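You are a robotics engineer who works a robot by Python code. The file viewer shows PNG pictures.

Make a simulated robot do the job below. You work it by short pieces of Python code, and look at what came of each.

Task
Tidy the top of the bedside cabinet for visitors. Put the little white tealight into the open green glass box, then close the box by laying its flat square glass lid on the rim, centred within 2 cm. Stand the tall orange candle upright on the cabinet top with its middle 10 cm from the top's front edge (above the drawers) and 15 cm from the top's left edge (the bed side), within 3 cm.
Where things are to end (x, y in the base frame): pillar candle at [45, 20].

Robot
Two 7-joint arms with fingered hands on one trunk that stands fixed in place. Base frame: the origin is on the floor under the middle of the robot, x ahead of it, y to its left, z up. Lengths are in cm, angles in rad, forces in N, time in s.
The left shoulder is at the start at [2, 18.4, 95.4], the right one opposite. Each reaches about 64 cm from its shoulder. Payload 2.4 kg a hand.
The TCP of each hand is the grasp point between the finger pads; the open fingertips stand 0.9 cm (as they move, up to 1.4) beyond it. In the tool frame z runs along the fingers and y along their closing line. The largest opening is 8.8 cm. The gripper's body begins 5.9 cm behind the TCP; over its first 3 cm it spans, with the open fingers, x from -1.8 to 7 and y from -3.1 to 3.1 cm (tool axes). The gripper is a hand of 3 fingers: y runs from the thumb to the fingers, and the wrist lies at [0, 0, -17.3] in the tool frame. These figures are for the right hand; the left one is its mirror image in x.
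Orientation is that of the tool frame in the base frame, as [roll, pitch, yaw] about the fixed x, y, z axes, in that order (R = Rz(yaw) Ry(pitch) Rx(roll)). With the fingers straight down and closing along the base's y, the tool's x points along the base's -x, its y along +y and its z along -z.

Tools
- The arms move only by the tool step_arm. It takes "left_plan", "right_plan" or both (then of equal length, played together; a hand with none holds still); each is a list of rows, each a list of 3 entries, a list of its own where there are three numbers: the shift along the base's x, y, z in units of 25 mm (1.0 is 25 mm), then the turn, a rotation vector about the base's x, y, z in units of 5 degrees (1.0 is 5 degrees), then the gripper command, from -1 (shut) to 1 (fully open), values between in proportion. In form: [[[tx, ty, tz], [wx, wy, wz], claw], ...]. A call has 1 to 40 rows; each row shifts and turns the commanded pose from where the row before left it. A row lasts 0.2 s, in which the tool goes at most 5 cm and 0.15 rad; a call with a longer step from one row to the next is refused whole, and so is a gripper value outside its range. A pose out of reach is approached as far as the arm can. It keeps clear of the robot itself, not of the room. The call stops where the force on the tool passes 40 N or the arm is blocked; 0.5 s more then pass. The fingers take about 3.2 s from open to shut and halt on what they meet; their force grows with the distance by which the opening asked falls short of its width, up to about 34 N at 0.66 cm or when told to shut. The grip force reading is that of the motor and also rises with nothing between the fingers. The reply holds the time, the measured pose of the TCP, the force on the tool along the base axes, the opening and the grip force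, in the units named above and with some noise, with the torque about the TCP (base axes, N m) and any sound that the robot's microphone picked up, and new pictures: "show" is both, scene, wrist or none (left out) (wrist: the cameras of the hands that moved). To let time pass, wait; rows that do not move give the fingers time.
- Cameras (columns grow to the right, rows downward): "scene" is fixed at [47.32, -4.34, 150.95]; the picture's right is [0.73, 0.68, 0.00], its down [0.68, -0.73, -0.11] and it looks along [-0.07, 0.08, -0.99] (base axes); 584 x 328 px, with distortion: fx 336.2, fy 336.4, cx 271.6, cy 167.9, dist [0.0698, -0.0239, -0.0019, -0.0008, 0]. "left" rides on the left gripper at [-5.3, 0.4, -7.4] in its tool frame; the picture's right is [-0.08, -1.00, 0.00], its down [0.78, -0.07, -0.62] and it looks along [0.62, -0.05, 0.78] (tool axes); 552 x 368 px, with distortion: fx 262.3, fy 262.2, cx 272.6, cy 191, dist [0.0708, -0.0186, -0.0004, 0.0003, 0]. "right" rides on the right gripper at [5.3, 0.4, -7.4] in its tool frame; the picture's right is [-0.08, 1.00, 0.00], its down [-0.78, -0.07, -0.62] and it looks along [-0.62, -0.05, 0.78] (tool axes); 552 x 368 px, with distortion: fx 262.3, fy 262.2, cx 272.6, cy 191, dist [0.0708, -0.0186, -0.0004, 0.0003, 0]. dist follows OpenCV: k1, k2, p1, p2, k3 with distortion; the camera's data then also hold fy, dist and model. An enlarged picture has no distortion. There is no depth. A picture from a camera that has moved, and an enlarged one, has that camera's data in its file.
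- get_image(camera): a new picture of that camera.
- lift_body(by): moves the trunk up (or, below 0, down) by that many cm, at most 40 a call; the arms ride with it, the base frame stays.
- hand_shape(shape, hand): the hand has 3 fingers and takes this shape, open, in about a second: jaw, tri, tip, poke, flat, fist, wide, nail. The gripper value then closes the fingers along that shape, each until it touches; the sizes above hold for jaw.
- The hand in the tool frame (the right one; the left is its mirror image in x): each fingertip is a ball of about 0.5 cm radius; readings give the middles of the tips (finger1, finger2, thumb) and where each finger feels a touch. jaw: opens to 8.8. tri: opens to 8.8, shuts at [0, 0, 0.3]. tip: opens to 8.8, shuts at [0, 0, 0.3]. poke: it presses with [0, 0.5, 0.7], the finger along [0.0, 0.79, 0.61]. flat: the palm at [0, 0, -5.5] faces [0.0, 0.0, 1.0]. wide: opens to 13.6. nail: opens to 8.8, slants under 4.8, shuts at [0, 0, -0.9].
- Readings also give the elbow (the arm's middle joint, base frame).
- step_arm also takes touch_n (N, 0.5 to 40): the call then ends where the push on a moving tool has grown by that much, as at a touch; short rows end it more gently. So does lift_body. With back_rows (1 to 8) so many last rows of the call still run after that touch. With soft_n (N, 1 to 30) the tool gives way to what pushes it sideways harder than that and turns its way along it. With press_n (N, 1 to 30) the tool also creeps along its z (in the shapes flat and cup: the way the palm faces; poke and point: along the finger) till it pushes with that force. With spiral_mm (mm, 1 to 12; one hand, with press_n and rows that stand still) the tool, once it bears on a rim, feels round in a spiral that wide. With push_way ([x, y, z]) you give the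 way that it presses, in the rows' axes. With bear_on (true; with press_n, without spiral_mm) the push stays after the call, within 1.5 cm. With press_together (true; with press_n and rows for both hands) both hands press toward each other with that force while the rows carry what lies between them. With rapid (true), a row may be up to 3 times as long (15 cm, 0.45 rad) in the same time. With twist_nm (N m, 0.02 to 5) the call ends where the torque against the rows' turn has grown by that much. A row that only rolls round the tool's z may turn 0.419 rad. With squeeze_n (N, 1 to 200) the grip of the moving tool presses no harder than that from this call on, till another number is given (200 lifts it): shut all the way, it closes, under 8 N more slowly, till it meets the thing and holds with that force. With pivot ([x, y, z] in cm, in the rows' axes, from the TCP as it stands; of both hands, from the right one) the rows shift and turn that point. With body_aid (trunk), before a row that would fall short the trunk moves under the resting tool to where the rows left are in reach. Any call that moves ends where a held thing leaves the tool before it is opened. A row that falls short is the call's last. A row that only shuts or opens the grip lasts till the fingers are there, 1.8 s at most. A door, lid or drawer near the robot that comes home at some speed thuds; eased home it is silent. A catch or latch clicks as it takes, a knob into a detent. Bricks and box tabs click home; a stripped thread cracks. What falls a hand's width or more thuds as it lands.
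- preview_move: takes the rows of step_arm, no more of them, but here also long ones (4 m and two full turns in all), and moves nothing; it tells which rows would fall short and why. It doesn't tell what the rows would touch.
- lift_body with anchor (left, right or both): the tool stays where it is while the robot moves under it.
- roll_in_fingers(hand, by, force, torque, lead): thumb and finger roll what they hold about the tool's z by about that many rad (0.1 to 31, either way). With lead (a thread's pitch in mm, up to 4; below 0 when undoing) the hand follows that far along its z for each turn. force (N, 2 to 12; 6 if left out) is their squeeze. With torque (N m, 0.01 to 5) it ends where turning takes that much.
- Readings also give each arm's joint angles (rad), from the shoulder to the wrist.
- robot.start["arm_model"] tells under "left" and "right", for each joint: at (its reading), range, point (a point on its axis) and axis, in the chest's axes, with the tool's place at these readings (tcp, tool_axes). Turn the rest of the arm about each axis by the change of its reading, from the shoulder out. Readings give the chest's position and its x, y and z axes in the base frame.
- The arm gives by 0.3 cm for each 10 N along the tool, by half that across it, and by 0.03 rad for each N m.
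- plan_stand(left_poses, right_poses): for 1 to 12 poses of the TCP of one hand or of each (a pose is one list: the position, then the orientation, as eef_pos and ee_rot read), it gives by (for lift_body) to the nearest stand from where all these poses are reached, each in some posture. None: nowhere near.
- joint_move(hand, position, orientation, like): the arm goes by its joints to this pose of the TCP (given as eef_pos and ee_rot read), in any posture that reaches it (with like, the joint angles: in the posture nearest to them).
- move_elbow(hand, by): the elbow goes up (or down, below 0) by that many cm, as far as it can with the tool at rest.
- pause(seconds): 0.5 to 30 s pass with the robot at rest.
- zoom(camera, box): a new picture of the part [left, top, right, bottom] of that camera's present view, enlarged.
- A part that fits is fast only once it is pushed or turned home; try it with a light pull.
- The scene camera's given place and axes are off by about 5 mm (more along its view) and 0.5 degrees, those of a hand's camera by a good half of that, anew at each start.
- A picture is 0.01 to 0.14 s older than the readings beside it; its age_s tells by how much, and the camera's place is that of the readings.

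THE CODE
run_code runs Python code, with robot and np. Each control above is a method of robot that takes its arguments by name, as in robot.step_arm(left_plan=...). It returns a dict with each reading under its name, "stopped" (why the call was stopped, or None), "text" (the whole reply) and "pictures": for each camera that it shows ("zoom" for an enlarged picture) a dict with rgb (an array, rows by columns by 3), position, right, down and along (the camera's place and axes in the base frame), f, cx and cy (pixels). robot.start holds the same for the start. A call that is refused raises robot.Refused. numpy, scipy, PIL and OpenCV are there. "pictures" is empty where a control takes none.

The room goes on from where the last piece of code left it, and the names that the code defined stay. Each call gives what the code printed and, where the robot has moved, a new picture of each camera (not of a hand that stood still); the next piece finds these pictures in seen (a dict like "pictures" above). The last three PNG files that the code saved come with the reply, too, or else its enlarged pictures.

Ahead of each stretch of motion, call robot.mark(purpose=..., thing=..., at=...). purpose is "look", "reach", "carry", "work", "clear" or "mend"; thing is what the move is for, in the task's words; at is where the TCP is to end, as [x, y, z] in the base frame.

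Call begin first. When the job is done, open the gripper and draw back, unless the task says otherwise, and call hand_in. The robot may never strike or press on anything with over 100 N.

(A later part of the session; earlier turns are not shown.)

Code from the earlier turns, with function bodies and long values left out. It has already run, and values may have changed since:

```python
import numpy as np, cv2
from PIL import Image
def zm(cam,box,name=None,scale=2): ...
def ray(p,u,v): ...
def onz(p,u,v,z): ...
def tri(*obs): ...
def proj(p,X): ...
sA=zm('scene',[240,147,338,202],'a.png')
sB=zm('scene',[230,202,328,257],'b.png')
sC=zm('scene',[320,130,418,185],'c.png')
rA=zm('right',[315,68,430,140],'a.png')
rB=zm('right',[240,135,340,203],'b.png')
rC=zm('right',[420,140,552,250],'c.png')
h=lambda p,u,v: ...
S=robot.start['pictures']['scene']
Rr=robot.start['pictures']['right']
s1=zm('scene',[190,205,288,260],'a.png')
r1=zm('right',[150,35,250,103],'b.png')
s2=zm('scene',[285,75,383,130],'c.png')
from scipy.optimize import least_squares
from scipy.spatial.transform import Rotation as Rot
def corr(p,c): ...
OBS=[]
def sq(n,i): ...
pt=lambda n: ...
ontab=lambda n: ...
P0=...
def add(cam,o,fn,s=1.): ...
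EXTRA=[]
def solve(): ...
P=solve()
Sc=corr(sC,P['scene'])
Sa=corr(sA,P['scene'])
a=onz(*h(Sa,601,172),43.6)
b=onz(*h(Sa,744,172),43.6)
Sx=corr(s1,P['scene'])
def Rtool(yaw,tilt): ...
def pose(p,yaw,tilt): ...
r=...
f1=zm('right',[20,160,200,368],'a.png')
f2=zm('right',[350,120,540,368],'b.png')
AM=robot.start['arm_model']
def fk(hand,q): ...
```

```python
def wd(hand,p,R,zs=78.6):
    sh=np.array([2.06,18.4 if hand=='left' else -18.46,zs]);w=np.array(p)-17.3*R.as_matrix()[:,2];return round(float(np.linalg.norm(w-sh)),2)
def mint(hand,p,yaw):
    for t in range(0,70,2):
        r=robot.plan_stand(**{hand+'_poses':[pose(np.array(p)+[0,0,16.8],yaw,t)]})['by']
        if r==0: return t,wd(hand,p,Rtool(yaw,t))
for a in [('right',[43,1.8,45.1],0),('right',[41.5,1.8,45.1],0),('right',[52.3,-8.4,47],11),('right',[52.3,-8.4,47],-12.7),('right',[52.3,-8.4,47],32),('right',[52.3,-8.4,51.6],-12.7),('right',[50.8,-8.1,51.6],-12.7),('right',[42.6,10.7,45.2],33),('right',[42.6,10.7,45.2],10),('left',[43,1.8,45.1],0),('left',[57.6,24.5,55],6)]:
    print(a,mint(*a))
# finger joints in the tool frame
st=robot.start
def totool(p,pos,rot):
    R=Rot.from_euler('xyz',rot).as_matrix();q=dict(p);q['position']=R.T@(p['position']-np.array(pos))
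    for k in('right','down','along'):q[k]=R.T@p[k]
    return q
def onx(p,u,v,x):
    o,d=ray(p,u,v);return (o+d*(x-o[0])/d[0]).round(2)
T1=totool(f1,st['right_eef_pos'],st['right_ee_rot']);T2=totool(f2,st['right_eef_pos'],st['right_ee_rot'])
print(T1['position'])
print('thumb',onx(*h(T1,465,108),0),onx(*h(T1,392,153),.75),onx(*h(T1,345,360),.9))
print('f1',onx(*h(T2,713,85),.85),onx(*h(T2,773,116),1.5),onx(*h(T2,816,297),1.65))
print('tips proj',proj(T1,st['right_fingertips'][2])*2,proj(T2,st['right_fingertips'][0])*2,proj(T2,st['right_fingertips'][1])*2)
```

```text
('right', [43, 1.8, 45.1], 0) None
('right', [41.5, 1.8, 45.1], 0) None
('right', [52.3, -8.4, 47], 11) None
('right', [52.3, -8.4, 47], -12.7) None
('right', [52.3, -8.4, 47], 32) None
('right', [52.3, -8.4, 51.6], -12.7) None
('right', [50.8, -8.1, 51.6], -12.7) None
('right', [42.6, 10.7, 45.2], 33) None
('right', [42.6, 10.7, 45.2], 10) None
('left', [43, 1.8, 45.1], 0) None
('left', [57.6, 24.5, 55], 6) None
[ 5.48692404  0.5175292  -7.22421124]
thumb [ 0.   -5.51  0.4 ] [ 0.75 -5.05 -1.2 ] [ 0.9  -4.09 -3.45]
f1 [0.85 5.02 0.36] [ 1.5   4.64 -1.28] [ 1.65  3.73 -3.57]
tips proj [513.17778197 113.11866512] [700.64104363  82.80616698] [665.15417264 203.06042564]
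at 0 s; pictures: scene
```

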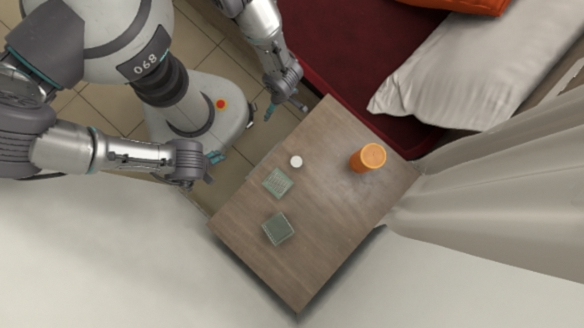

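```python
def rowto(p0,R0,p1,R1,g=1.):
    return [list(map(float,(np.array(p1)-np.array(p0))/2.5)),list(map(float,(R1*R0.inv()).as_rotvec()/np.radians(5))),float(g)]
cur={hd:(np.array(st[hd+'_eef_pos']),Rot.from_euler('xyz',st[hd+'_ee_rot'])) for hd in('left','right')}
for hand,p,yaw,ts in [('right',[43,1.8,45.1],0,(0,8,14)),('right',[52.3,-8.4,47],11,(20,26,32)),('right',[52.3,-8.4,51.6],-12.7,(16,22,28)),('left',[57.6,24.5,55],6,(40,50))]:
    for t in ts:
        pp=np.array(p)+[0,0,16.8]
        r=robot.preview_move(**{hand+'_plan':[rowto(*cur[hand],pp,Rtool(yaw,t))]})
        print(hand,p,yaw,t,wd(hand,p,Rtool(yaw,t)),robot.plan_stand(**{hand+'_poses':[pose(pp,yaw,t)]})['by'],r['text'])
```

```text
right [43, 1.8, 45.1] 0 0 48.47 None right hand would fall short: row 1 (row 1: joint 2 at its end (1 is at the shoulder); short by 2.6 cm and 0.0 rad; the last pose is in reach with the trunk moved by -10.0 cm; with body_aid the robot looks for a place from which the rows are in reach)
right fingertips at the last pose, as now bent (base frame): [[42.1, 6.7, 61.5], [43.7, 6.7, 61.5], [42.9, -3.2, 61.6]]
right [43, 1.8, 45.1] 0 8 46.51 None right hand would fall short: row 1 (row 1: joint 2 at its end (1 is at the shoulder); short by 0.5 cm and 0.0 rad; another posture of the arm reaches the last pose; with body_aid the robot looks for a place from which the rows are in reach)
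right fingertips at the last pose, as now bent (base frame): [[42.1, 6.7, 61.4], [43.7, 6.7, 61.6], [42.9, -3.2, 61.6]]
right [43, 1.8, 45.1] 0 14 45.17 -10.0 every row is in reach
right fingertips at the last pose, as now bent (base frame): [[42.2, 6.7, 61.3], [43.7, 6.7, 61.7], [42.9, -3.2, 61.6]]
right [52.3, -8.4, 47] 11 20 47.85 None right hand would fall short: row 1 (row 1: the arm is stretched; short by 2.0 cm and 0.035 rad; the last pose is in reach with the trunk moved by -5.0 cm; with body_aid the robot looks for a place from which the rows are in reach)
right fingertips at the last pose, as now bent (base frame): [[50.6, -3.7, 63.1], [52.1, -3.4, 63.7], [53.2, -13.2, 63.5]]
right [52.3, -8.4, 47] 11 26 46.51 None every row is in reach
right fingertips at the last pose, as now bent (base frame): [[50.7, -3.7, 63.0], [52.1, -3.4, 63.8], [53.3, -13.2, 63.5]]
right [52.3, -8.4, 47] 11 32 45.35 -10.0 every row is in reach
right fingertips at the last pose, as now bent (base frame): [[50.8, -3.6, 63.0], [52.1, -3.4, 63.8], [53.3, -13.2, 63.5]]
right [52.3, -8.4, 51.6] -12.7 16 48.05 None right hand would fall short: row 1 (row 1: the arm is stretched; short by 2.2 cm and 0.035 rad; no clear posture reaches the last pose from here; it does with the tool turned by [0.262, -0.436, 0.105] rad about the base axes; with body_aid the robot looks for a place from which the rows are in reach)
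right fingertips at the last pose, as now bent (base frame): [[52.6, -3.4, 67.8], [54.1, -3.8, 68.2], [51.2, -13.3, 68.1]]
right [52.3, -8.4, 51.6] -12.7 22 46.7 None right hand would fall short: row 1 (row 1: the arm is stretched; short by 0.5 cm and 0.0 rad; the last pose is in reach with the trunk moved by -5.0 cm; with body_aid the robot looks for a place from which the rows are in reach)
right fingertips at the last pose, as now bent (base frame): [[52.7, -3.4, 67.7], [54.1, -3.8, 68.3], [51.2, -13.3, 68.1]]
right [52.3, -8.4, 51.6] -12.7 28 45.48 None every row is in reach
right fingertips at the last pose, as now bent (base frame): [[52.7, -3.5, 67.6], [54.1, -3.8, 68.4], [51.2, -13.3, 68.1]]
left [57.6, 24.5, 55] 6 40 45.93 None every row is in reach
left fingertips at the last pose, as now bent (base frame): [[57.8, 29.4, 72.1], [56.6, 29.3, 71.1], [58.2, 19.5, 71.6]]
left [57.6, 24.5, 55] 6 50 44.41 -10.0 every row is in reach
left fingertips at the last pose, as now bent (base frame): [[57.7, 29.4, 72.2], [56.7, 29.3, 71.0], [58.2, 19.5, 71.6]]
at 0 s; pictures: scene
```

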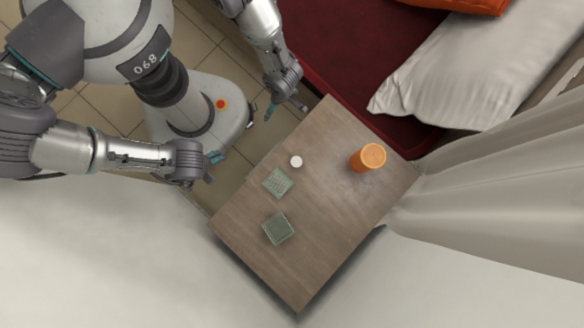

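```python
l1=zm('left',[330,0,552,330],'a.png'); s3=zm('scene',[0,0,260,230],'b.png'); l2=zm('left',[0,0,552,368],'c.png')
L=st['pictures']['left']
for uv in [(445,155),(412,120),(460,15),(438,12),(552,225),(500,250),(520,278)]:
    print(uv,onz(L,*uv,0).round(1),onz(L,*uv,40).round(1))
for yaw in (20,32,45,55):
    for t in (26,30,34,38):
        p=[42.6,10.7,45.2];pp=np.array(p)+[0,0,16.8]
        r=robot.preview_move(right_plan=[rowto(*cur['right'],pp,Rtool(yaw,t))])
        print(yaw,t,wd('right',p,Rtool(yaw,t)),r['text'].split('\n')[0][:130])
```

```text
(445, 155) [ -5.3 -46.3   0. ] [ 15.9 -14.8  40. ]
(412, 120) [  5.9 -30.4   0. ] [21.5 -7.  40. ]
(460, 15) [ 32.3 -30.4   0. ] [34.4 -7.  40. ]
(438, 12) [ 32.6 -24.9   0. ] [34.6 -4.3 40. ]
(552, 225) [ -33.6 -103.3    0. ] [  2.  -42.8  40. ]
(500, 250) [-50.4 -93.    0. ] [ -6.2 -37.7  40. ]
(520, 278) [ -69.4 -114.4    0. ] [-15.5 -48.2  40. ]
20 26 46.27 right hand would fall short: row 1 (row 1: joint 2 at its end (1 is at the shoulder); short by 0.6 cm and 0.017 rad; another postu
20 30 45.57 every row is in reach
20 34 44.95 every row is in reach
20 38 44.43 right hand would fall short: row 1 (row 1: the arm would meet the other arm; short by 1.0 cm and 0.035 rad; the last pose is in re
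32 26 45.98 every row is in reach
32 30 45.23 every row is in reach
32 34 44.57 every row is in reach
32 38 44.01 every row is in reach
45 26 46.07 every row is in reach
45 30 45.33 every row is in reach
45 34 44.69 every row is in reach
45 38 44.14 every row is in reach
55 26 46.42 every row is in reach
55 30 45.74 every row is in reach
55 34 45.15 every row is in reach
55 38 44.65 every row is in reach
at 0 s; pictures: scene, a.png, b.png, c.png
```

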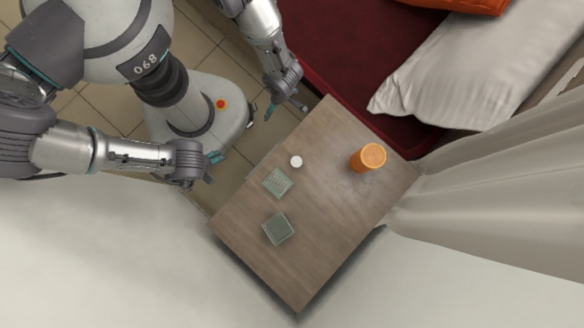

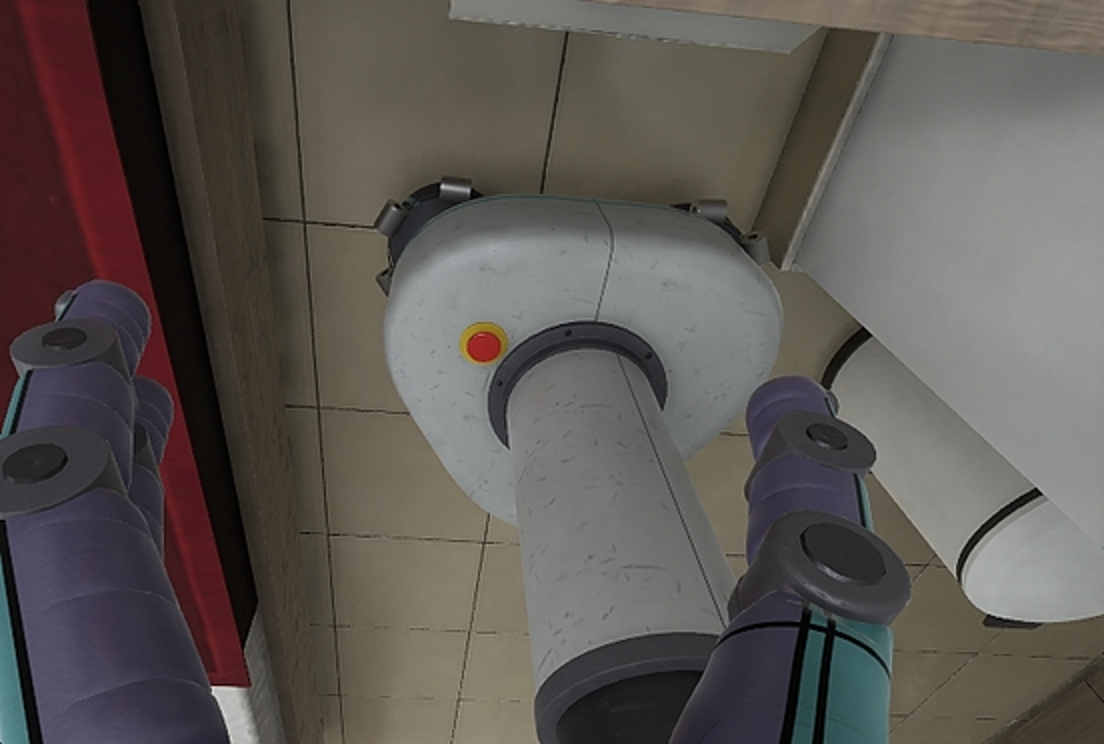

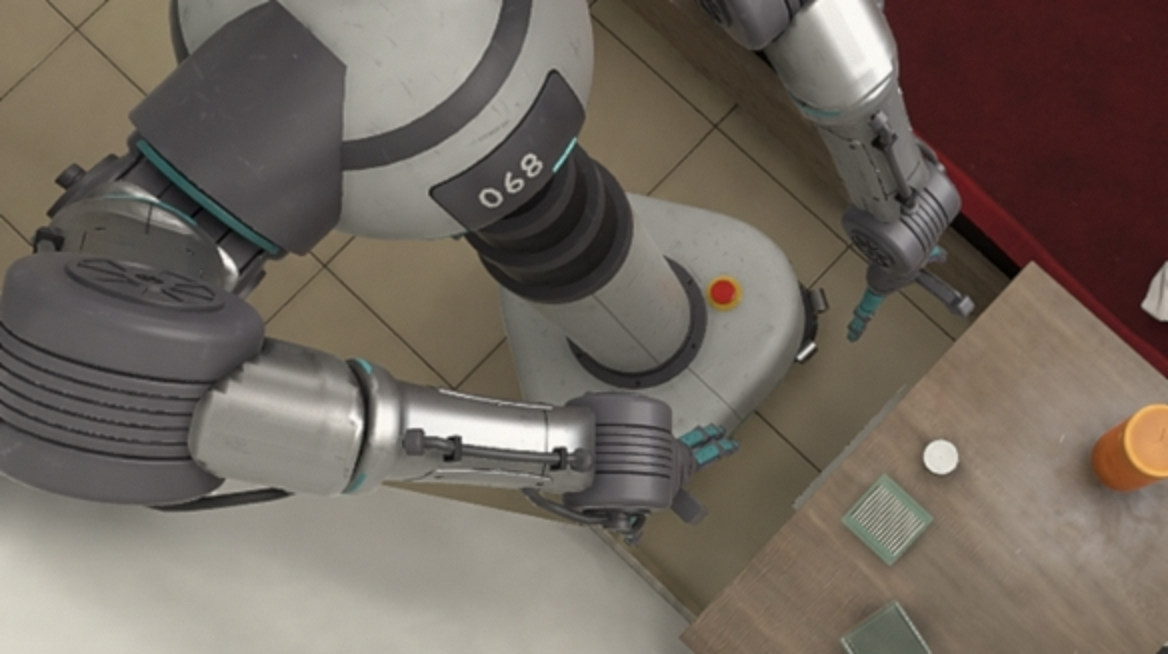

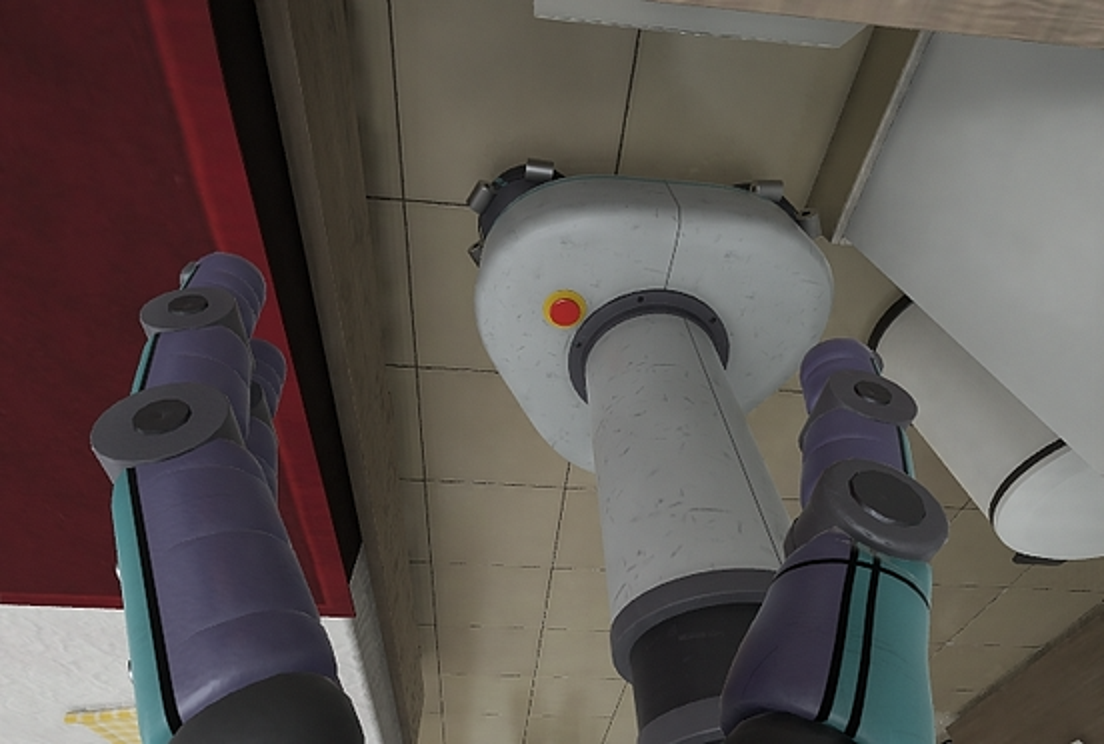

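```python
robot.mark(purpose='reach',thing='little white tealight',at=[42.6,10.7,45.3])
r=robot.hand_shape(shape='tip',hand='right');print(r['text'])
r=robot.lift_body(by=-16.8);print(r['text'])
last=r
```

```text
clock: 0.9
left_eef_pos: [31.35, 15.08, 71.23]
left_ee_rot: [3.142, 0.0, -3.141]
left_wrist_force: [-0.9, 0.2, -0.5]
left_torque: [0.0, 0.01, 0.03]
left_width: 8.79
left_finger_force: 0.0
left_shape: jaw
left_fingertips: [[-0.77, 4.93, 0.22], [0.85, 4.98, 0.32], [-0.09, -4.98, 0.26]]
left_joint angles: [2.271, -0.154, 0.026, 1.948, 0.25, -0.325, 1.468]
left_elbow: [21.91, 14.71, 108.57]
right_eef_pos: [31.44, -8.95, 79.84]
right_ee_rot: [3.141, -0.001, -3.141]
right_wrist_force: [0.0, -0.4, 0.5]
right_torque: [0.01, 0.01, 0.01]
right_width: 8.82
right_finger_force: 0.1
right_shape: tip
right_fingertips: [[0.87, 4.9, 0.38], [-0.74, 4.89, 0.37], [-0.05, -4.99, 0.32]]
right_joint angles: [2.461, 0.07, 0.464, 1.911, -0.539, -0.698, -0.808]
right_elbow: [18.83, -18.78, 112.56]
trunk travel left (down, up): [-16.8, 66.2]
chest position: [0.09, -0.03, 95.38]
chest axes: [[1.0, 0.0, -0.0003], [0.0, 1.0, 0.0], [0.0003, 0.0, 1.0]]
clock: 3.5
left_eef_pos: [31.26, 15.05, 54.41]
left_ee_rot: [3.142, 0.0, -3.141]
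left_wrist_force: [-0.9, 0.2, -0.2]
left_torque: [0.01, -0.01, 0.0]
left_width: 8.79
left_finger_force: 0.0
left_shape: jaw
left_fingertips: [[-0.77, 4.93, 0.22], [0.85, 4.98, 0.32], [-0.09, -4.98, 0.26]]
left_joint angles: [2.272, -0.154, 0.026, 1.948, 0.248, -0.326, 1.47]
left_elbow: [21.61, 14.51, 91.84]
right_eef_pos: [31.22, -8.85, 63.06]
right_ee_rot: [3.141, -0.001, -3.141]
right_wrist_force: [0.5, -0.1, 0.1]
right_torque: [0.0, 0.0, 0.02]
right_width: 8.82
right_finger_force: 0.0
right_shape: tip
right_fingertips: [[0.87, 4.9, 0.38], [-0.74, 4.89, 0.37], [-0.05, -4.99, 0.32]]
right_joint angles: [2.466, 0.07, 0.466, 1.913, -0.536, -0.702, -0.808]
right_elbow: [19.04, -18.99, 95.76]
trunk travel left (down, up): [0.0, 83.0]
chest position: [0.08, 0.15, 78.57]
chest axes: [[1.0, 0.0, -0.0003], [0.0, 1.0, -0.0001], [0.0003, 0.0001, 1.0]]
at 4 s; pictures: scene, right, left
```

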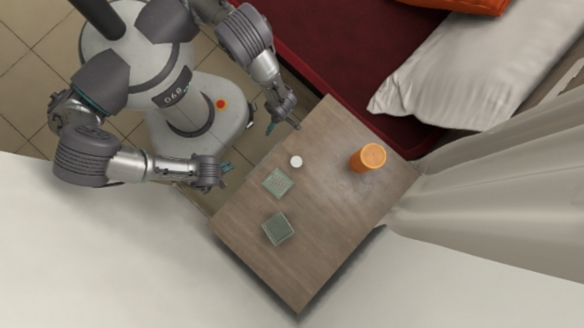

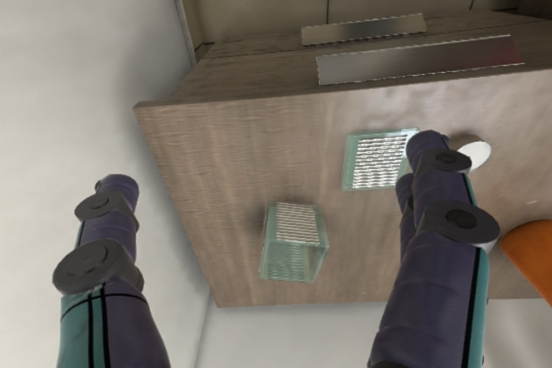

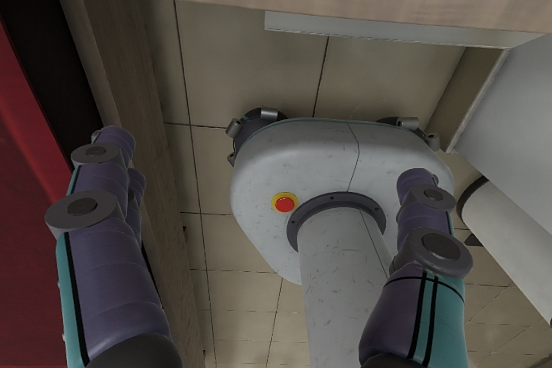

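```python
r2A=zm('right',[325,120,435,200],'a.png');r2B=zm('right',[235,193,360,290],'b.png');r2C=zm('right',[110,75,210,143],'c.png')
```

```text
at 4 s; pictures: a.png, b.png, c.png
```

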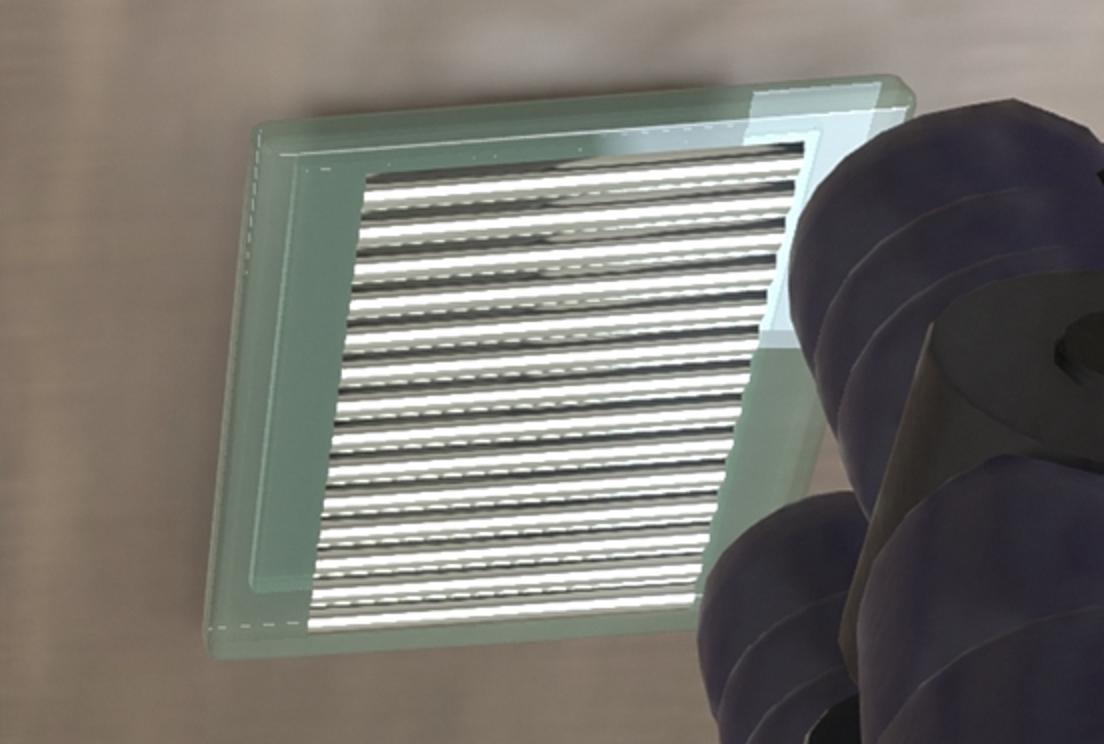

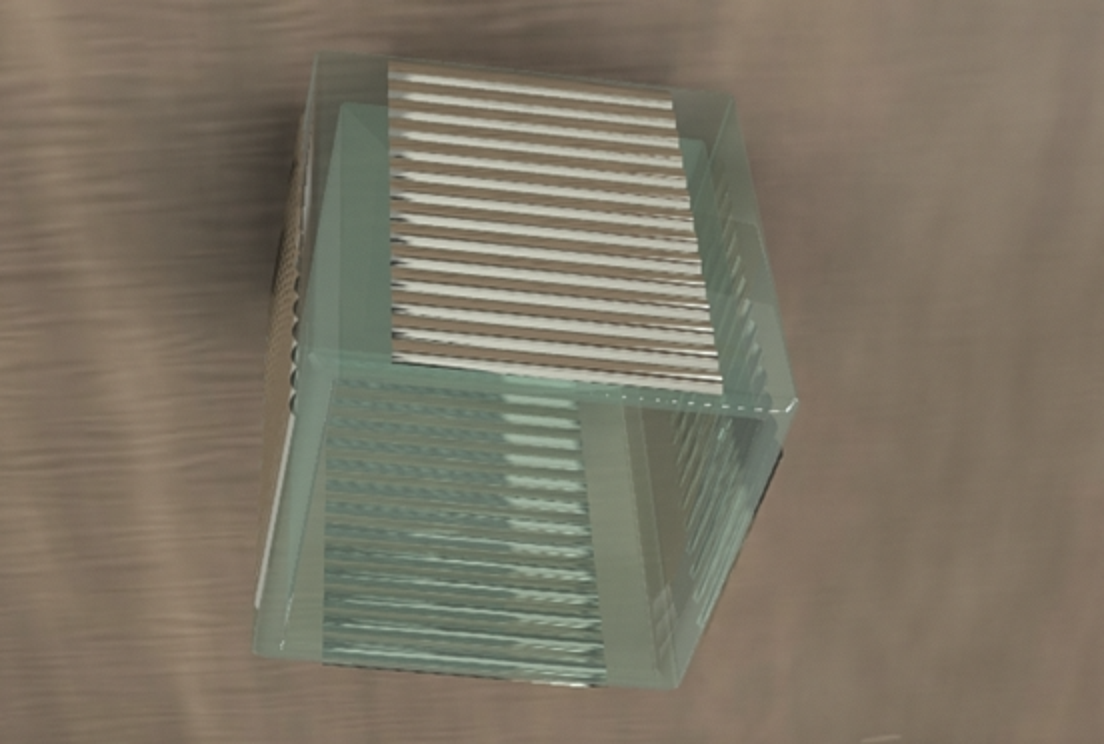

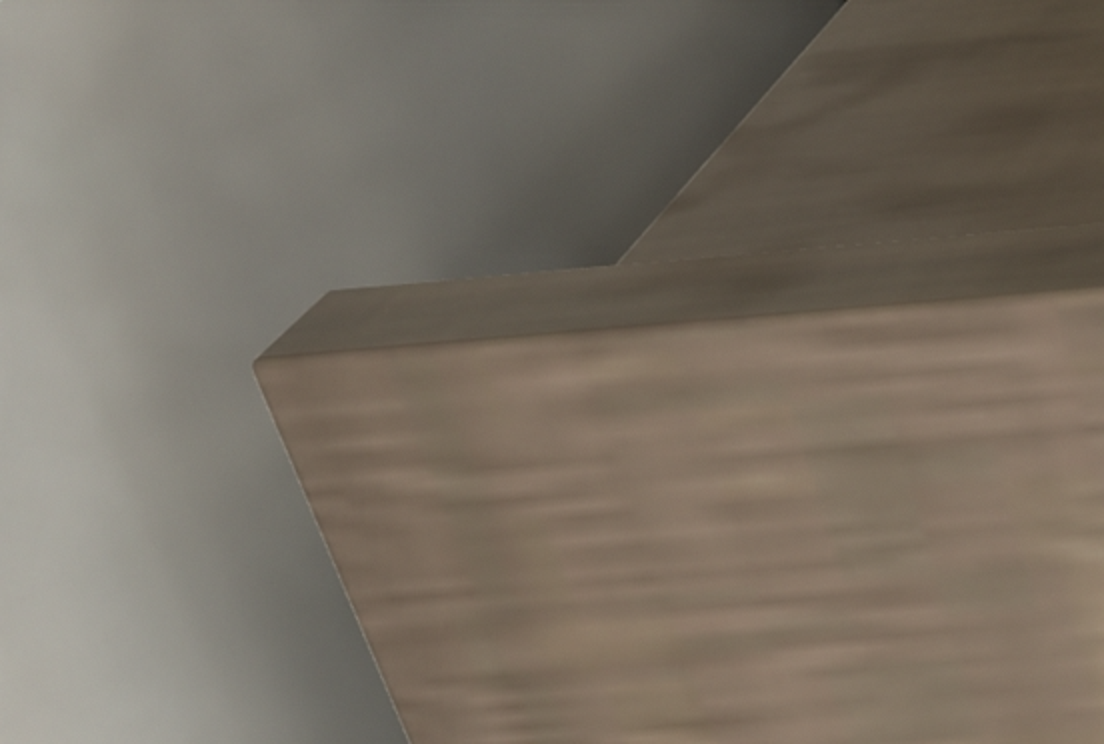

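```python
def sqb(n,i):
    def f(P):
        X=sq(n,i)(P);X[2]=P['cab'][2];return X
    return f
for i,a in enumerate([(799,403),(308,351),(252,656),(679,690)]): add('right',h(r2B,*a),sq('box',i),2)
add('right',h(r2B,314,51),sqb('box',1),2);add('right',h(r2B,733,92),sqb('box',0),2)
add('right',h(rB,320,40),sqb('box',1),2);add('right',h(rB,750,93),sqb('box',0),2)
add('right',h(r2C,252,362),sq('cab',1),2);add('right',h(r2A,209,661),sq('lid',2),2);add('right',h(r2A,251,150),sq('lid',1),4)
add('right',(seen['right'],218,307),sq('cab',2))
P=solve()
Rc=corr(r2A,P['right'])
print('lid near edge',onx(*h(Rc,820,80),P['lid'][0]-P['lid'][3]/2),onx(*h(Rc,820,112),P['lid'][0]-P['lid'][3]/2))
def state(r,hd): return np.array(r[hd+'_eef_pos']),Rot.from_euler('xyz',r[hd+'_ee_rot'])
CMD={hd:[*state(last,hd),1.0] for hd in('left','right')}
gw=lambda w:float(np.clip(w/8.8*2-1,-1,1))
from scipy.special import comb
def path(hd,p1,R1,g1,n,via=(),ease=True,gspan=(0,1),start=None):
    p0,R0,g0=start or CMD[hd];p1=np.array(p1,float);C=[p0]+[np.array(v,float) for v in via]+[p1];k=len(C)-1
    rv=(R1*R0.inv()).as_rotvec();rows=[];pp,sp=p0,0
    for i in range(1,n+1):
        t=i/n;s=(0.35*t+0.65*(3*t*t-2*t**3)) if ease else t
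        p=sum(comb(k,j)*s**j*(1-s)**(k-j)*C[j] for j in range(k+1))
        gs=np.clip((t-gspan[0])/(gspan[1]-gspan[0]),0,1)
        rows.append([list(map(float,(p-pp)/2.5)),list(map(float,rv*(s-sp)/np.radians(5))),float(g0+(g1-g0)*gs)]);pp,sp=p,s
    return rows,[p1,R1,g1]
def brief(r,hds=('right',)):
    print('t',r['clock'],'stopped',r['stopped'],'chest',r['chest position'])
    for hd in hds:
        for k in r:
            if k.startswith(hd): print(' ',k,r[k])
    for l in r['text'].split('\n'):
        if not l.startswith(('left_','right_','clock','chest','trunk')): print('  >',l)
def go(plans,**kw):
    global last
    r=robot.step_arm(**{hd+'_plan':pl[0] for hd,pl in plans.items()},**kw);last=r
    for hd,pl in plans.items():
        CMD[hd]=pl[1] if not r['stopped'] else [*state(r,hd),pl[1][2]]
    brief(r,list(plans));return r
Rtea=Rtool(32.3,30);tea=np.array([*P['tea'][:2],P['cab'][2]+1.3])
pr=path('right',tea-6*Rtea.as_matrix()[:,2],Rtea,gw(6.0),14,via=[[38,4,60]])
pl=path('left',[45,24,62],Rtool(5,52),1,14,via=[[38,23,60]])
print(pr[1][0]);print(robot.preview_move(left_plan=pl[0],right_plan=pr[0])['text'])
```

```text
scene [-0.376 -0.299 -0.182  0.009 -0.004  0.001] +- [0.32 0.32 0.39 0.   0.   0.  ]
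right [ 0.023  0.1    0.267 -0.006  0.003  0.002] +- [0.21 0.21 0.31 0.   0.   0.  ]
left [ 0.  0. -0. -0.  0. -0.] +- [0.22 0.22 0.35 0.   0.   0.  ]
lid [43.039  1.947 45.621  7.323  7.043  0.002] +- [0.28 0.22 0.32 0.06 0.05 0.01]
box [52.352 -8.136 51.377  7.33   7.081 -0.225] +- [0.28 0.23 0.29 0.05 0.04 0.  ]
cab [54.537  6.006 44.721 38.846 57.444  0.   ] +- [0.33 0.26 0.3  0.25 0.2  0.  ]
tea [42.739 10.828 46.412] +- [0.29 0.24 0.37]
wb [57.614 24.492 59.185] +- [0.31 0.27 0.32]
wt [57.062 25.64  59.229] +- [0.31 0.27 0.32]
scr [62.777 -6.953] +- [0.31 0.25]
res [-0.   0.   0.  -0.  -0.4 -0.1  0.2 -0.1 -1.   0.5  0.6  1.3 -0.5  0.2  0.3  0.7  0.7 -0.2 -0.5 -0.3  0.9  0.6  0.7 -0.4 -0.4  0.5  0.5 -0.1 -0.6  0.5  0.2
  0.5  0.1  0.1  0.   0.3  0.  -0.2 -0.1  0.1  0.  -0.4 -0.2  0.2  0.7 -1.1  0.8  0.3 -0.  -0.  -0.4 -0.4  0.4  0.7  0.1  0.3  0.1 -0.3  0.  -0.5  0.1  1.4
  0.2 -0.5 -0.1 -0.9  0.2 -0.9 -0.5 -0.3 -0.  -0.3 -0.5 -0.1 -2.   0.3 -0.2 -0.6  0.9 -0.9 -0.6  0.2 -0.9 -0.7 -0.2  1.4 -0.6  0.2  0.1  0.5  0.8 -1.5  0.8
  0.6  0.   0.  -0.  -0.   0.  -0. ]
lid near edge [39.38  4.64 45.21] [39.38  4.35 45.94]
[40.20314152  9.22497691 51.2168147 ]
every row is in reach
left fingertips at the last pose, as now bent (base frame): [[45.3, 28.9, 62.5], [44.3, 28.9, 61.2], [45.7, 19.0, 61.8]]
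right fingertips at the last pose, as now bent (base frame): [[37.3, 13.1, 50.4], [38.4, 13.8, 51.2], [43.1, 5.0, 50.9]]
at 4 s; pictures: scene
```

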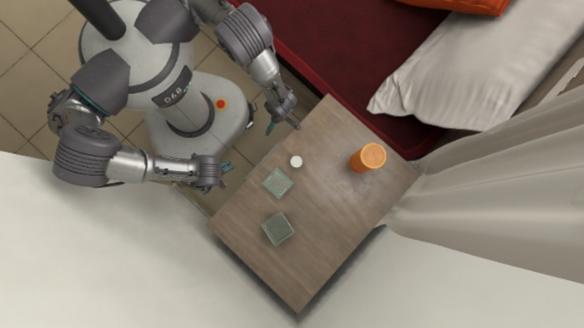

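```python
robot.mark(purpose='reach',thing='little white tealight',at=[float(v) for v in tea])
r=robot.step_arm(left_plan=pl[0][:4],right_plan=pr[0][:4]);print(r['stopped'],r['right_elbow'],r['left_elbow'],r['chest position']);last=r
if not r['stopped'] and r['right_elbow'][1]>-19.3:
    r=go({'left':(pl[0][4:],pl[1]),'right':(pr[0][4:],pr[1])})
```

```text
None [20.09, -15.03, 94.14] [20.85, 17.25, 93.66] [0.08, 0.15, 78.57]
t 7.3 stopped None chest [0.08, 0.16, 78.62]
  left_eef_pos [45.02, 23.96, 61.97]
  left_ee_rot [3.137, 0.909, -3.053]
  left_wrist_force [-1.4, 0.1, -0.6]
  left_torque [-0.01, -0.02, 0.01]
  left_width 8.79
  left_finger_force 0.1
  left_shape jaw
  left_fingertips [[-0.77, 4.93, 0.22], [0.85, 4.98, 0.32], [-0.09, -4.98, 0.26]]
  left_joint angles [2.304, 0.25, 0.009, 1.946, 0.07, 0.562, 1.319]
  left_elbow [20.96, 24.53, 92.32]
  left joints allow a turn about the tool's z of [5.585, -3.142]
  right_eef_pos [40.23, 9.24, 51.05]
  right_ee_rot [3.137, 0.527, -2.581]
  right_wrist_force [0.3, -0.1, 0.7]
  right_torque [0.03, 0.0, -0.02]
  right_width 6.16
  right_finger_force 0.1
  right_shape tip
  right_fingertips [[0.82, 3.51, 0.46], [-0.83, 3.64, 0.43], [-0.04, -3.6, 0.35]]
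  right_joint angles [1.826, -0.41, 0.478, 1.232, -1.44, -0.288, -0.367]
  right_elbow [23.17, -7.79, 81.81]
  right joints allow a turn about the tool's z of [3.316, -2.618]
  > left joints allow a turn about the tool's z of: [5.585, -3.142]
  > right joints allow a turn about the tool's z of: [3.316, -2.618]
at 7 s; pictures: scene, right, left
```

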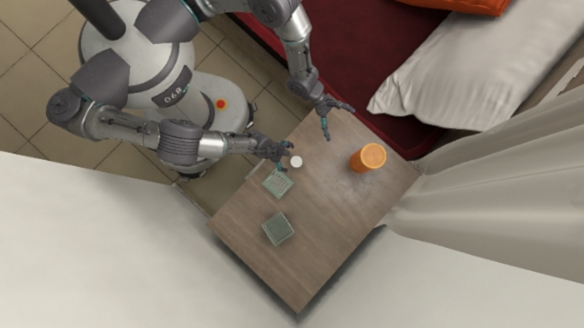

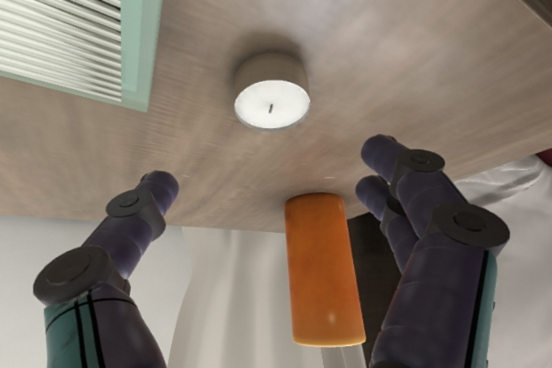

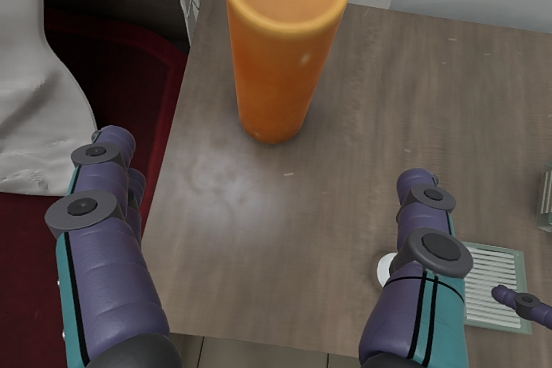

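```python
r3A=zm('right',[200,40,345,138],'a.png');r3B=zm('right',[40,10,200,120],'b.png');l3=zm('left',[440,230,552,345],'c.png')
R3=seen['right'];L3=seen['left'];st3=last
```

```text
at 7 s; pictures: a.png, b.png, c.png
```

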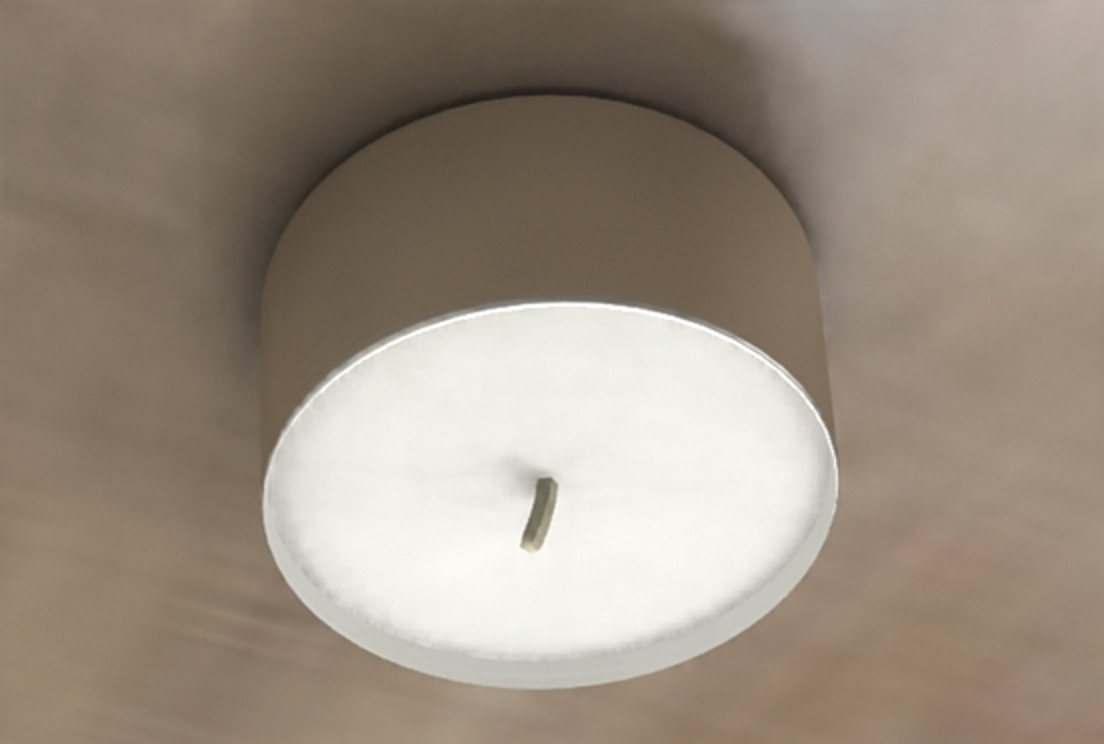

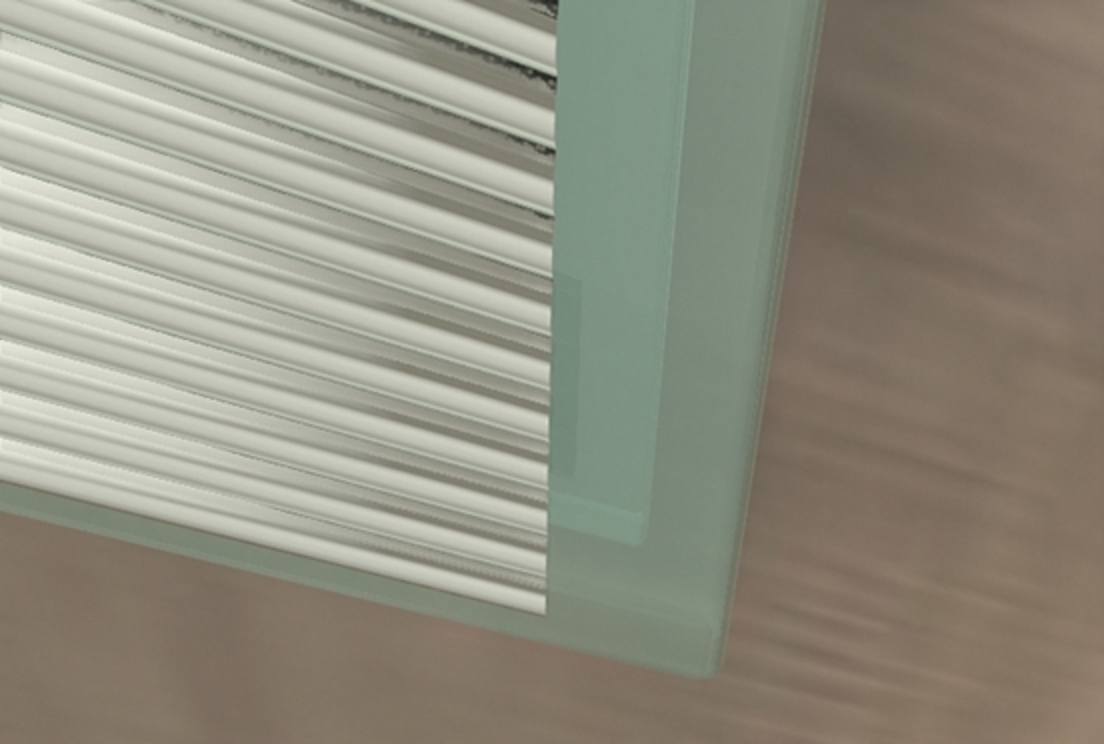

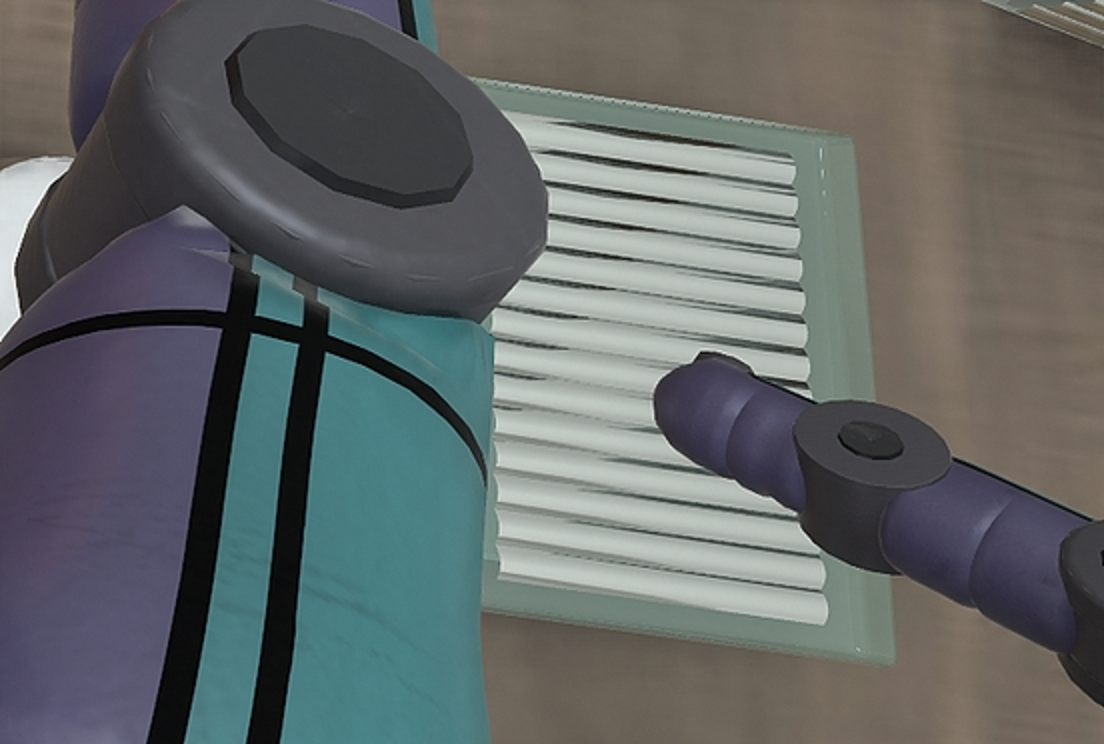

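```python
P0['tear']=np.array([42.7,10.8,46.3,1.9])
add('right',h(r3B,719,680),sq('lid',3),4)
add('left',h(l3,853,137),sq('lid',2),3);add('left',h(l3,896,666),sq('lid',1),3)
def circ(cam,pic,uvs,n,zf,s=.03):
    def e(P):
        q=corr(pic,P[cam]);return [(np.linalg.norm(onz(*h(q,*uv),zf(P))[:2]-P[n][:2])-P[n][3])/s for uv in uvs]
    EXTRA.append(e)
zt=lambda P:P['tear'][2];z0=lambda P:P['cab'][2]
circ('right',r3A,[(261,503),(839,475),(560,299),(535,689),(350,356),(760,360)],'tear',zt,.05)
circ('right',r3A,[(555,95),(400,128),(700,127)],'tear',z0,.05)
circ('right',rA,[(761,380),(1004,290),(925,221),(835,453)],'tear',zt,.05)
circ('scene',sA,[(601,172),(744,172),(672,102),(672,243)],'tear',zt,.05)
P=solve()
T=totool(R3,st3['right_eef_pos'],st3['right_ee_rot']);print(T['position'])
print('thumb',onx(T,160,189,0),onx(T,127,201,.7),onx(T,68,268,.85))
print('f1',onx(T,381,154,.82),onx(T,422,158,1.45),onx(T,468,221,1.6))
print([proj(corr(T,P['right']),t) for t in st3['right_fingertips']],[proj(T,t) for t in st3['right_fingertips']])
p,R=state(st3,'right');th=p+R.apply(st3['right_fingertips'][2]);print(th,proj(corr(l3,P['left']),th)*2)
```

```text
scene [-0.042  1.119  2.237  0.018 -0.014 -0.029] +- [0.3  0.29 0.26 0.   0.   0.  ]
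right [-0.587 -0.453  1.514  0.001  0.014 -0.006] +- [0.14 0.15 0.1  0.   0.   0.  ]
left [ 0.167  0.192 -0.152 -0.002  0.002  0.001] +- [0.19 0.16 0.25 0.   0.   0.  ]
lid [42.665  1.523 44.957  7.269  7.136  0.021] +- [0.11 0.16 0.17 0.05 0.04 0.  ]
box [52.448 -8.298 49.865  7.094  7.096 -0.213] +- [0.13 0.18 0.16 0.05 0.04 0.  ]
cab [54.068  5.854 42.542 38.907 57.326  0.031] +- [0.17 0.2  0.16 0.23 0.16 0.  ]
tea [42.126 10.034 46.036] +- [0.11 0.17 0.24]
wb [56.547 23.723 58.361] +- [0.14 0.19 0.17]
wt [55.978 24.825 58.422] +- [0.14 0.2  0.17]
scr [62.897 -6.884] +- [0.16 0.21]
tear [41.908  9.84  46.792  1.648] +- [0.1  0.16 0.16 0.01]
res [  0.2  -1.1  -1.    0.6   2.5  -3.6   1.8  -0.5  -0.7  -1.8  -1.3   2.   -0.3  -0.8  -0.8   2.6   3.5  -2.4   1.5   0.7   5.6   2.8   0.    1.8   2.3   2.
  -0.1   2.1  -0.6   1.3   0.1  -0.1   2.2   1.6   0.2  -0.3  -0.1   2.3   1.5  -1.   -0.1   2.3   1.4  -1.    1.6  -0.7  -1.6   2.7   0.6   0.5   0.3   0.5
   2.3  -0.2   2.5   3.2   0.2  -4.    0.4  -0.5   0.5   1.6   0.8  -1.9   1.   -2.3   0.3  -6.5  -2.   -6.   -0.8  -2.2  -2.6  -2.1   0.1  -4.4   0.9   3.4
   1.2  -0.2   2.1  -2.   -6.   -8.1  -0.2   1.3   0.5  -0.9  -0.1   2.8   2.8   3.   -2.4  -4.8  -2.7  -2.1   4.3   0.3   3.6  -1.6   0.8   0.9  -0.4  -0.5
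   0.5   0.2  -1.9  -3.2  -1.8  -2.4  -1.2  -3.2 -11.9  -2.7   2.3   2.9   2.5   5.2  -0.2  -2.1   9.7   1.7   6.3]
[ 5.20269253  0.3975954  -7.31806042]
thumb [ 0.   -3.86 -0.21] [ 0.7  -4.06 -1.63] [ 0.85 -4.19 -3.91]
f1 [ 0.82  3.34 -0.31] [ 1.45  3.78 -1.65] [ 1.6   3.51 -3.96]
[array([419.66542965, 149.14038923]), array([409.30752214, 196.7743994 ]), array([169.23812276, 192.40322898])] [array([378.84497971, 141.51250655]), array([374.98711229, 182.4248382 ]), array([173.04435153, 179.77279407])]
[42.32861178  6.3088042  50.75331874] [663.44780837 388.88000355]
at 7 s; pictures: none, as the robot has not moved
```

```python
P0['cab']=np.array([54.5,6,44.7,38.8,57.4,0]);P0['lid'][2]=45.6;P0['box'][2]=51.4
P=solve();P0.update({k:v.copy() for k,v in P.items()})
print([proj(corr(T,P['right']),t) for t in st3['right_fingertips']]);print(proj(corr(l3,P['left']),th)*2)
im=cv2.resize(R3['rgb'],None,fx=2,fy=2,interpolation=cv2.INTER_CUBIC)
for t in st3['right_fingertips']:
    u=proj(corr(T,P['right']),t)*2;cv2.circle(im,tuple(int(x) for x in u),4,(255,0,0),-1)
Image.fromarray(im).save('a.png')
l3b=zm('left',[170,0,410,160],'b.png');r3C=zm('right',[230,180,430,360],'c.png')
```

```text
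scene [-0.341 -0.302  0.027  0.008 -0.003  0.   ] +- [0.3  0.29 0.27 0.   0.   0.  ]
right [ 0.043  0.04   0.514 -0.006  0.004  0.001] +- [0.14 0.15 0.1  0.   0.   0.  ]
left [ 0.091 -0.101 -0.063  0.001  0.001 -0.001] +- [0.19 0.15 0.25 0.   0.   0.  ]
lid [43.159  2.003 45.286  7.341  7.067  0.006] +- [0.11 0.16 0.17 0.05 0.04 0.  ]
box [52.461 -8.097 51.136  7.334  7.083 -0.224] +- [0.12 0.18 0.16 0.05 0.04 0.  ]
cab [54.642  6.044 44.481 38.861 57.46   0.001] +- [0.17 0.2  0.16 0.23 0.16 0.  ]
tea [42.833 10.87  46.134] +- [0.11 0.18 0.24]
wb [57.693 24.556 58.928] +- [0.15 0.2  0.17]
wt [57.139 25.705 58.971] +- [0.15 0.2  0.17]
scr [62.888 -6.904] +- [0.16 0.21]
tear [42.828 10.957 46.078  1.88 ] +- [0.1  0.17 0.16 0.02]
res [-0.   0.   0.  -0.  -0.3 -0.2  0.2 -0.4 -0.8  0.7  0.5  1.3 -0.   0.3  0.4  0.7  1.1 -0.4 -0.2 -0.5  0.8  0.5  0.7 -0.4 -0.4  0.5  0.5 -0.1 -0.6  0.4  0.3
  0.6  0.   0.   0.   0.4  0.  -0.2 -0.1  0.1  0.  -0.4 -0.2  0.2  0.5 -1.1  0.9  0.4 -0.1 -0.1 -0.4 -0.4  0.4  0.7 -0.   0.2  0.1 -0.2  0.  -0.6  0.   1.4
  0.2 -0.5 -0.2 -0.9  0.2 -0.9 -0.5 -0.3  0.  -0.2 -0.5 -0.  -2.   0.2 -0.2 -1.2  0.7 -1.1 -0.7  0.2 -0.9  0.5  0.2  0.  -0.  -0.2 -0.9 -0.8  0.   1.3 -0.5
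  0.   0.2  0.2  1.5 -1.4  1.   0.3  0.4 -0.5 -0.2  0.2  0.3 -0.2 -0.2 -0.1  0.8  0.9  1.  -0.5 -0.1 -0.2  0.1 -0.7 -0.5 -0.2 -0.6 -0.   0.4  0.1 -0.2]
[array([383.11546599, 135.33386438]), array([378.36223469, 179.10328975]), array([164.60278873, 176.49761989])]
[679.30163312 426.49298421]
at 7 s; pictures: a.png, b.png, c.png
```

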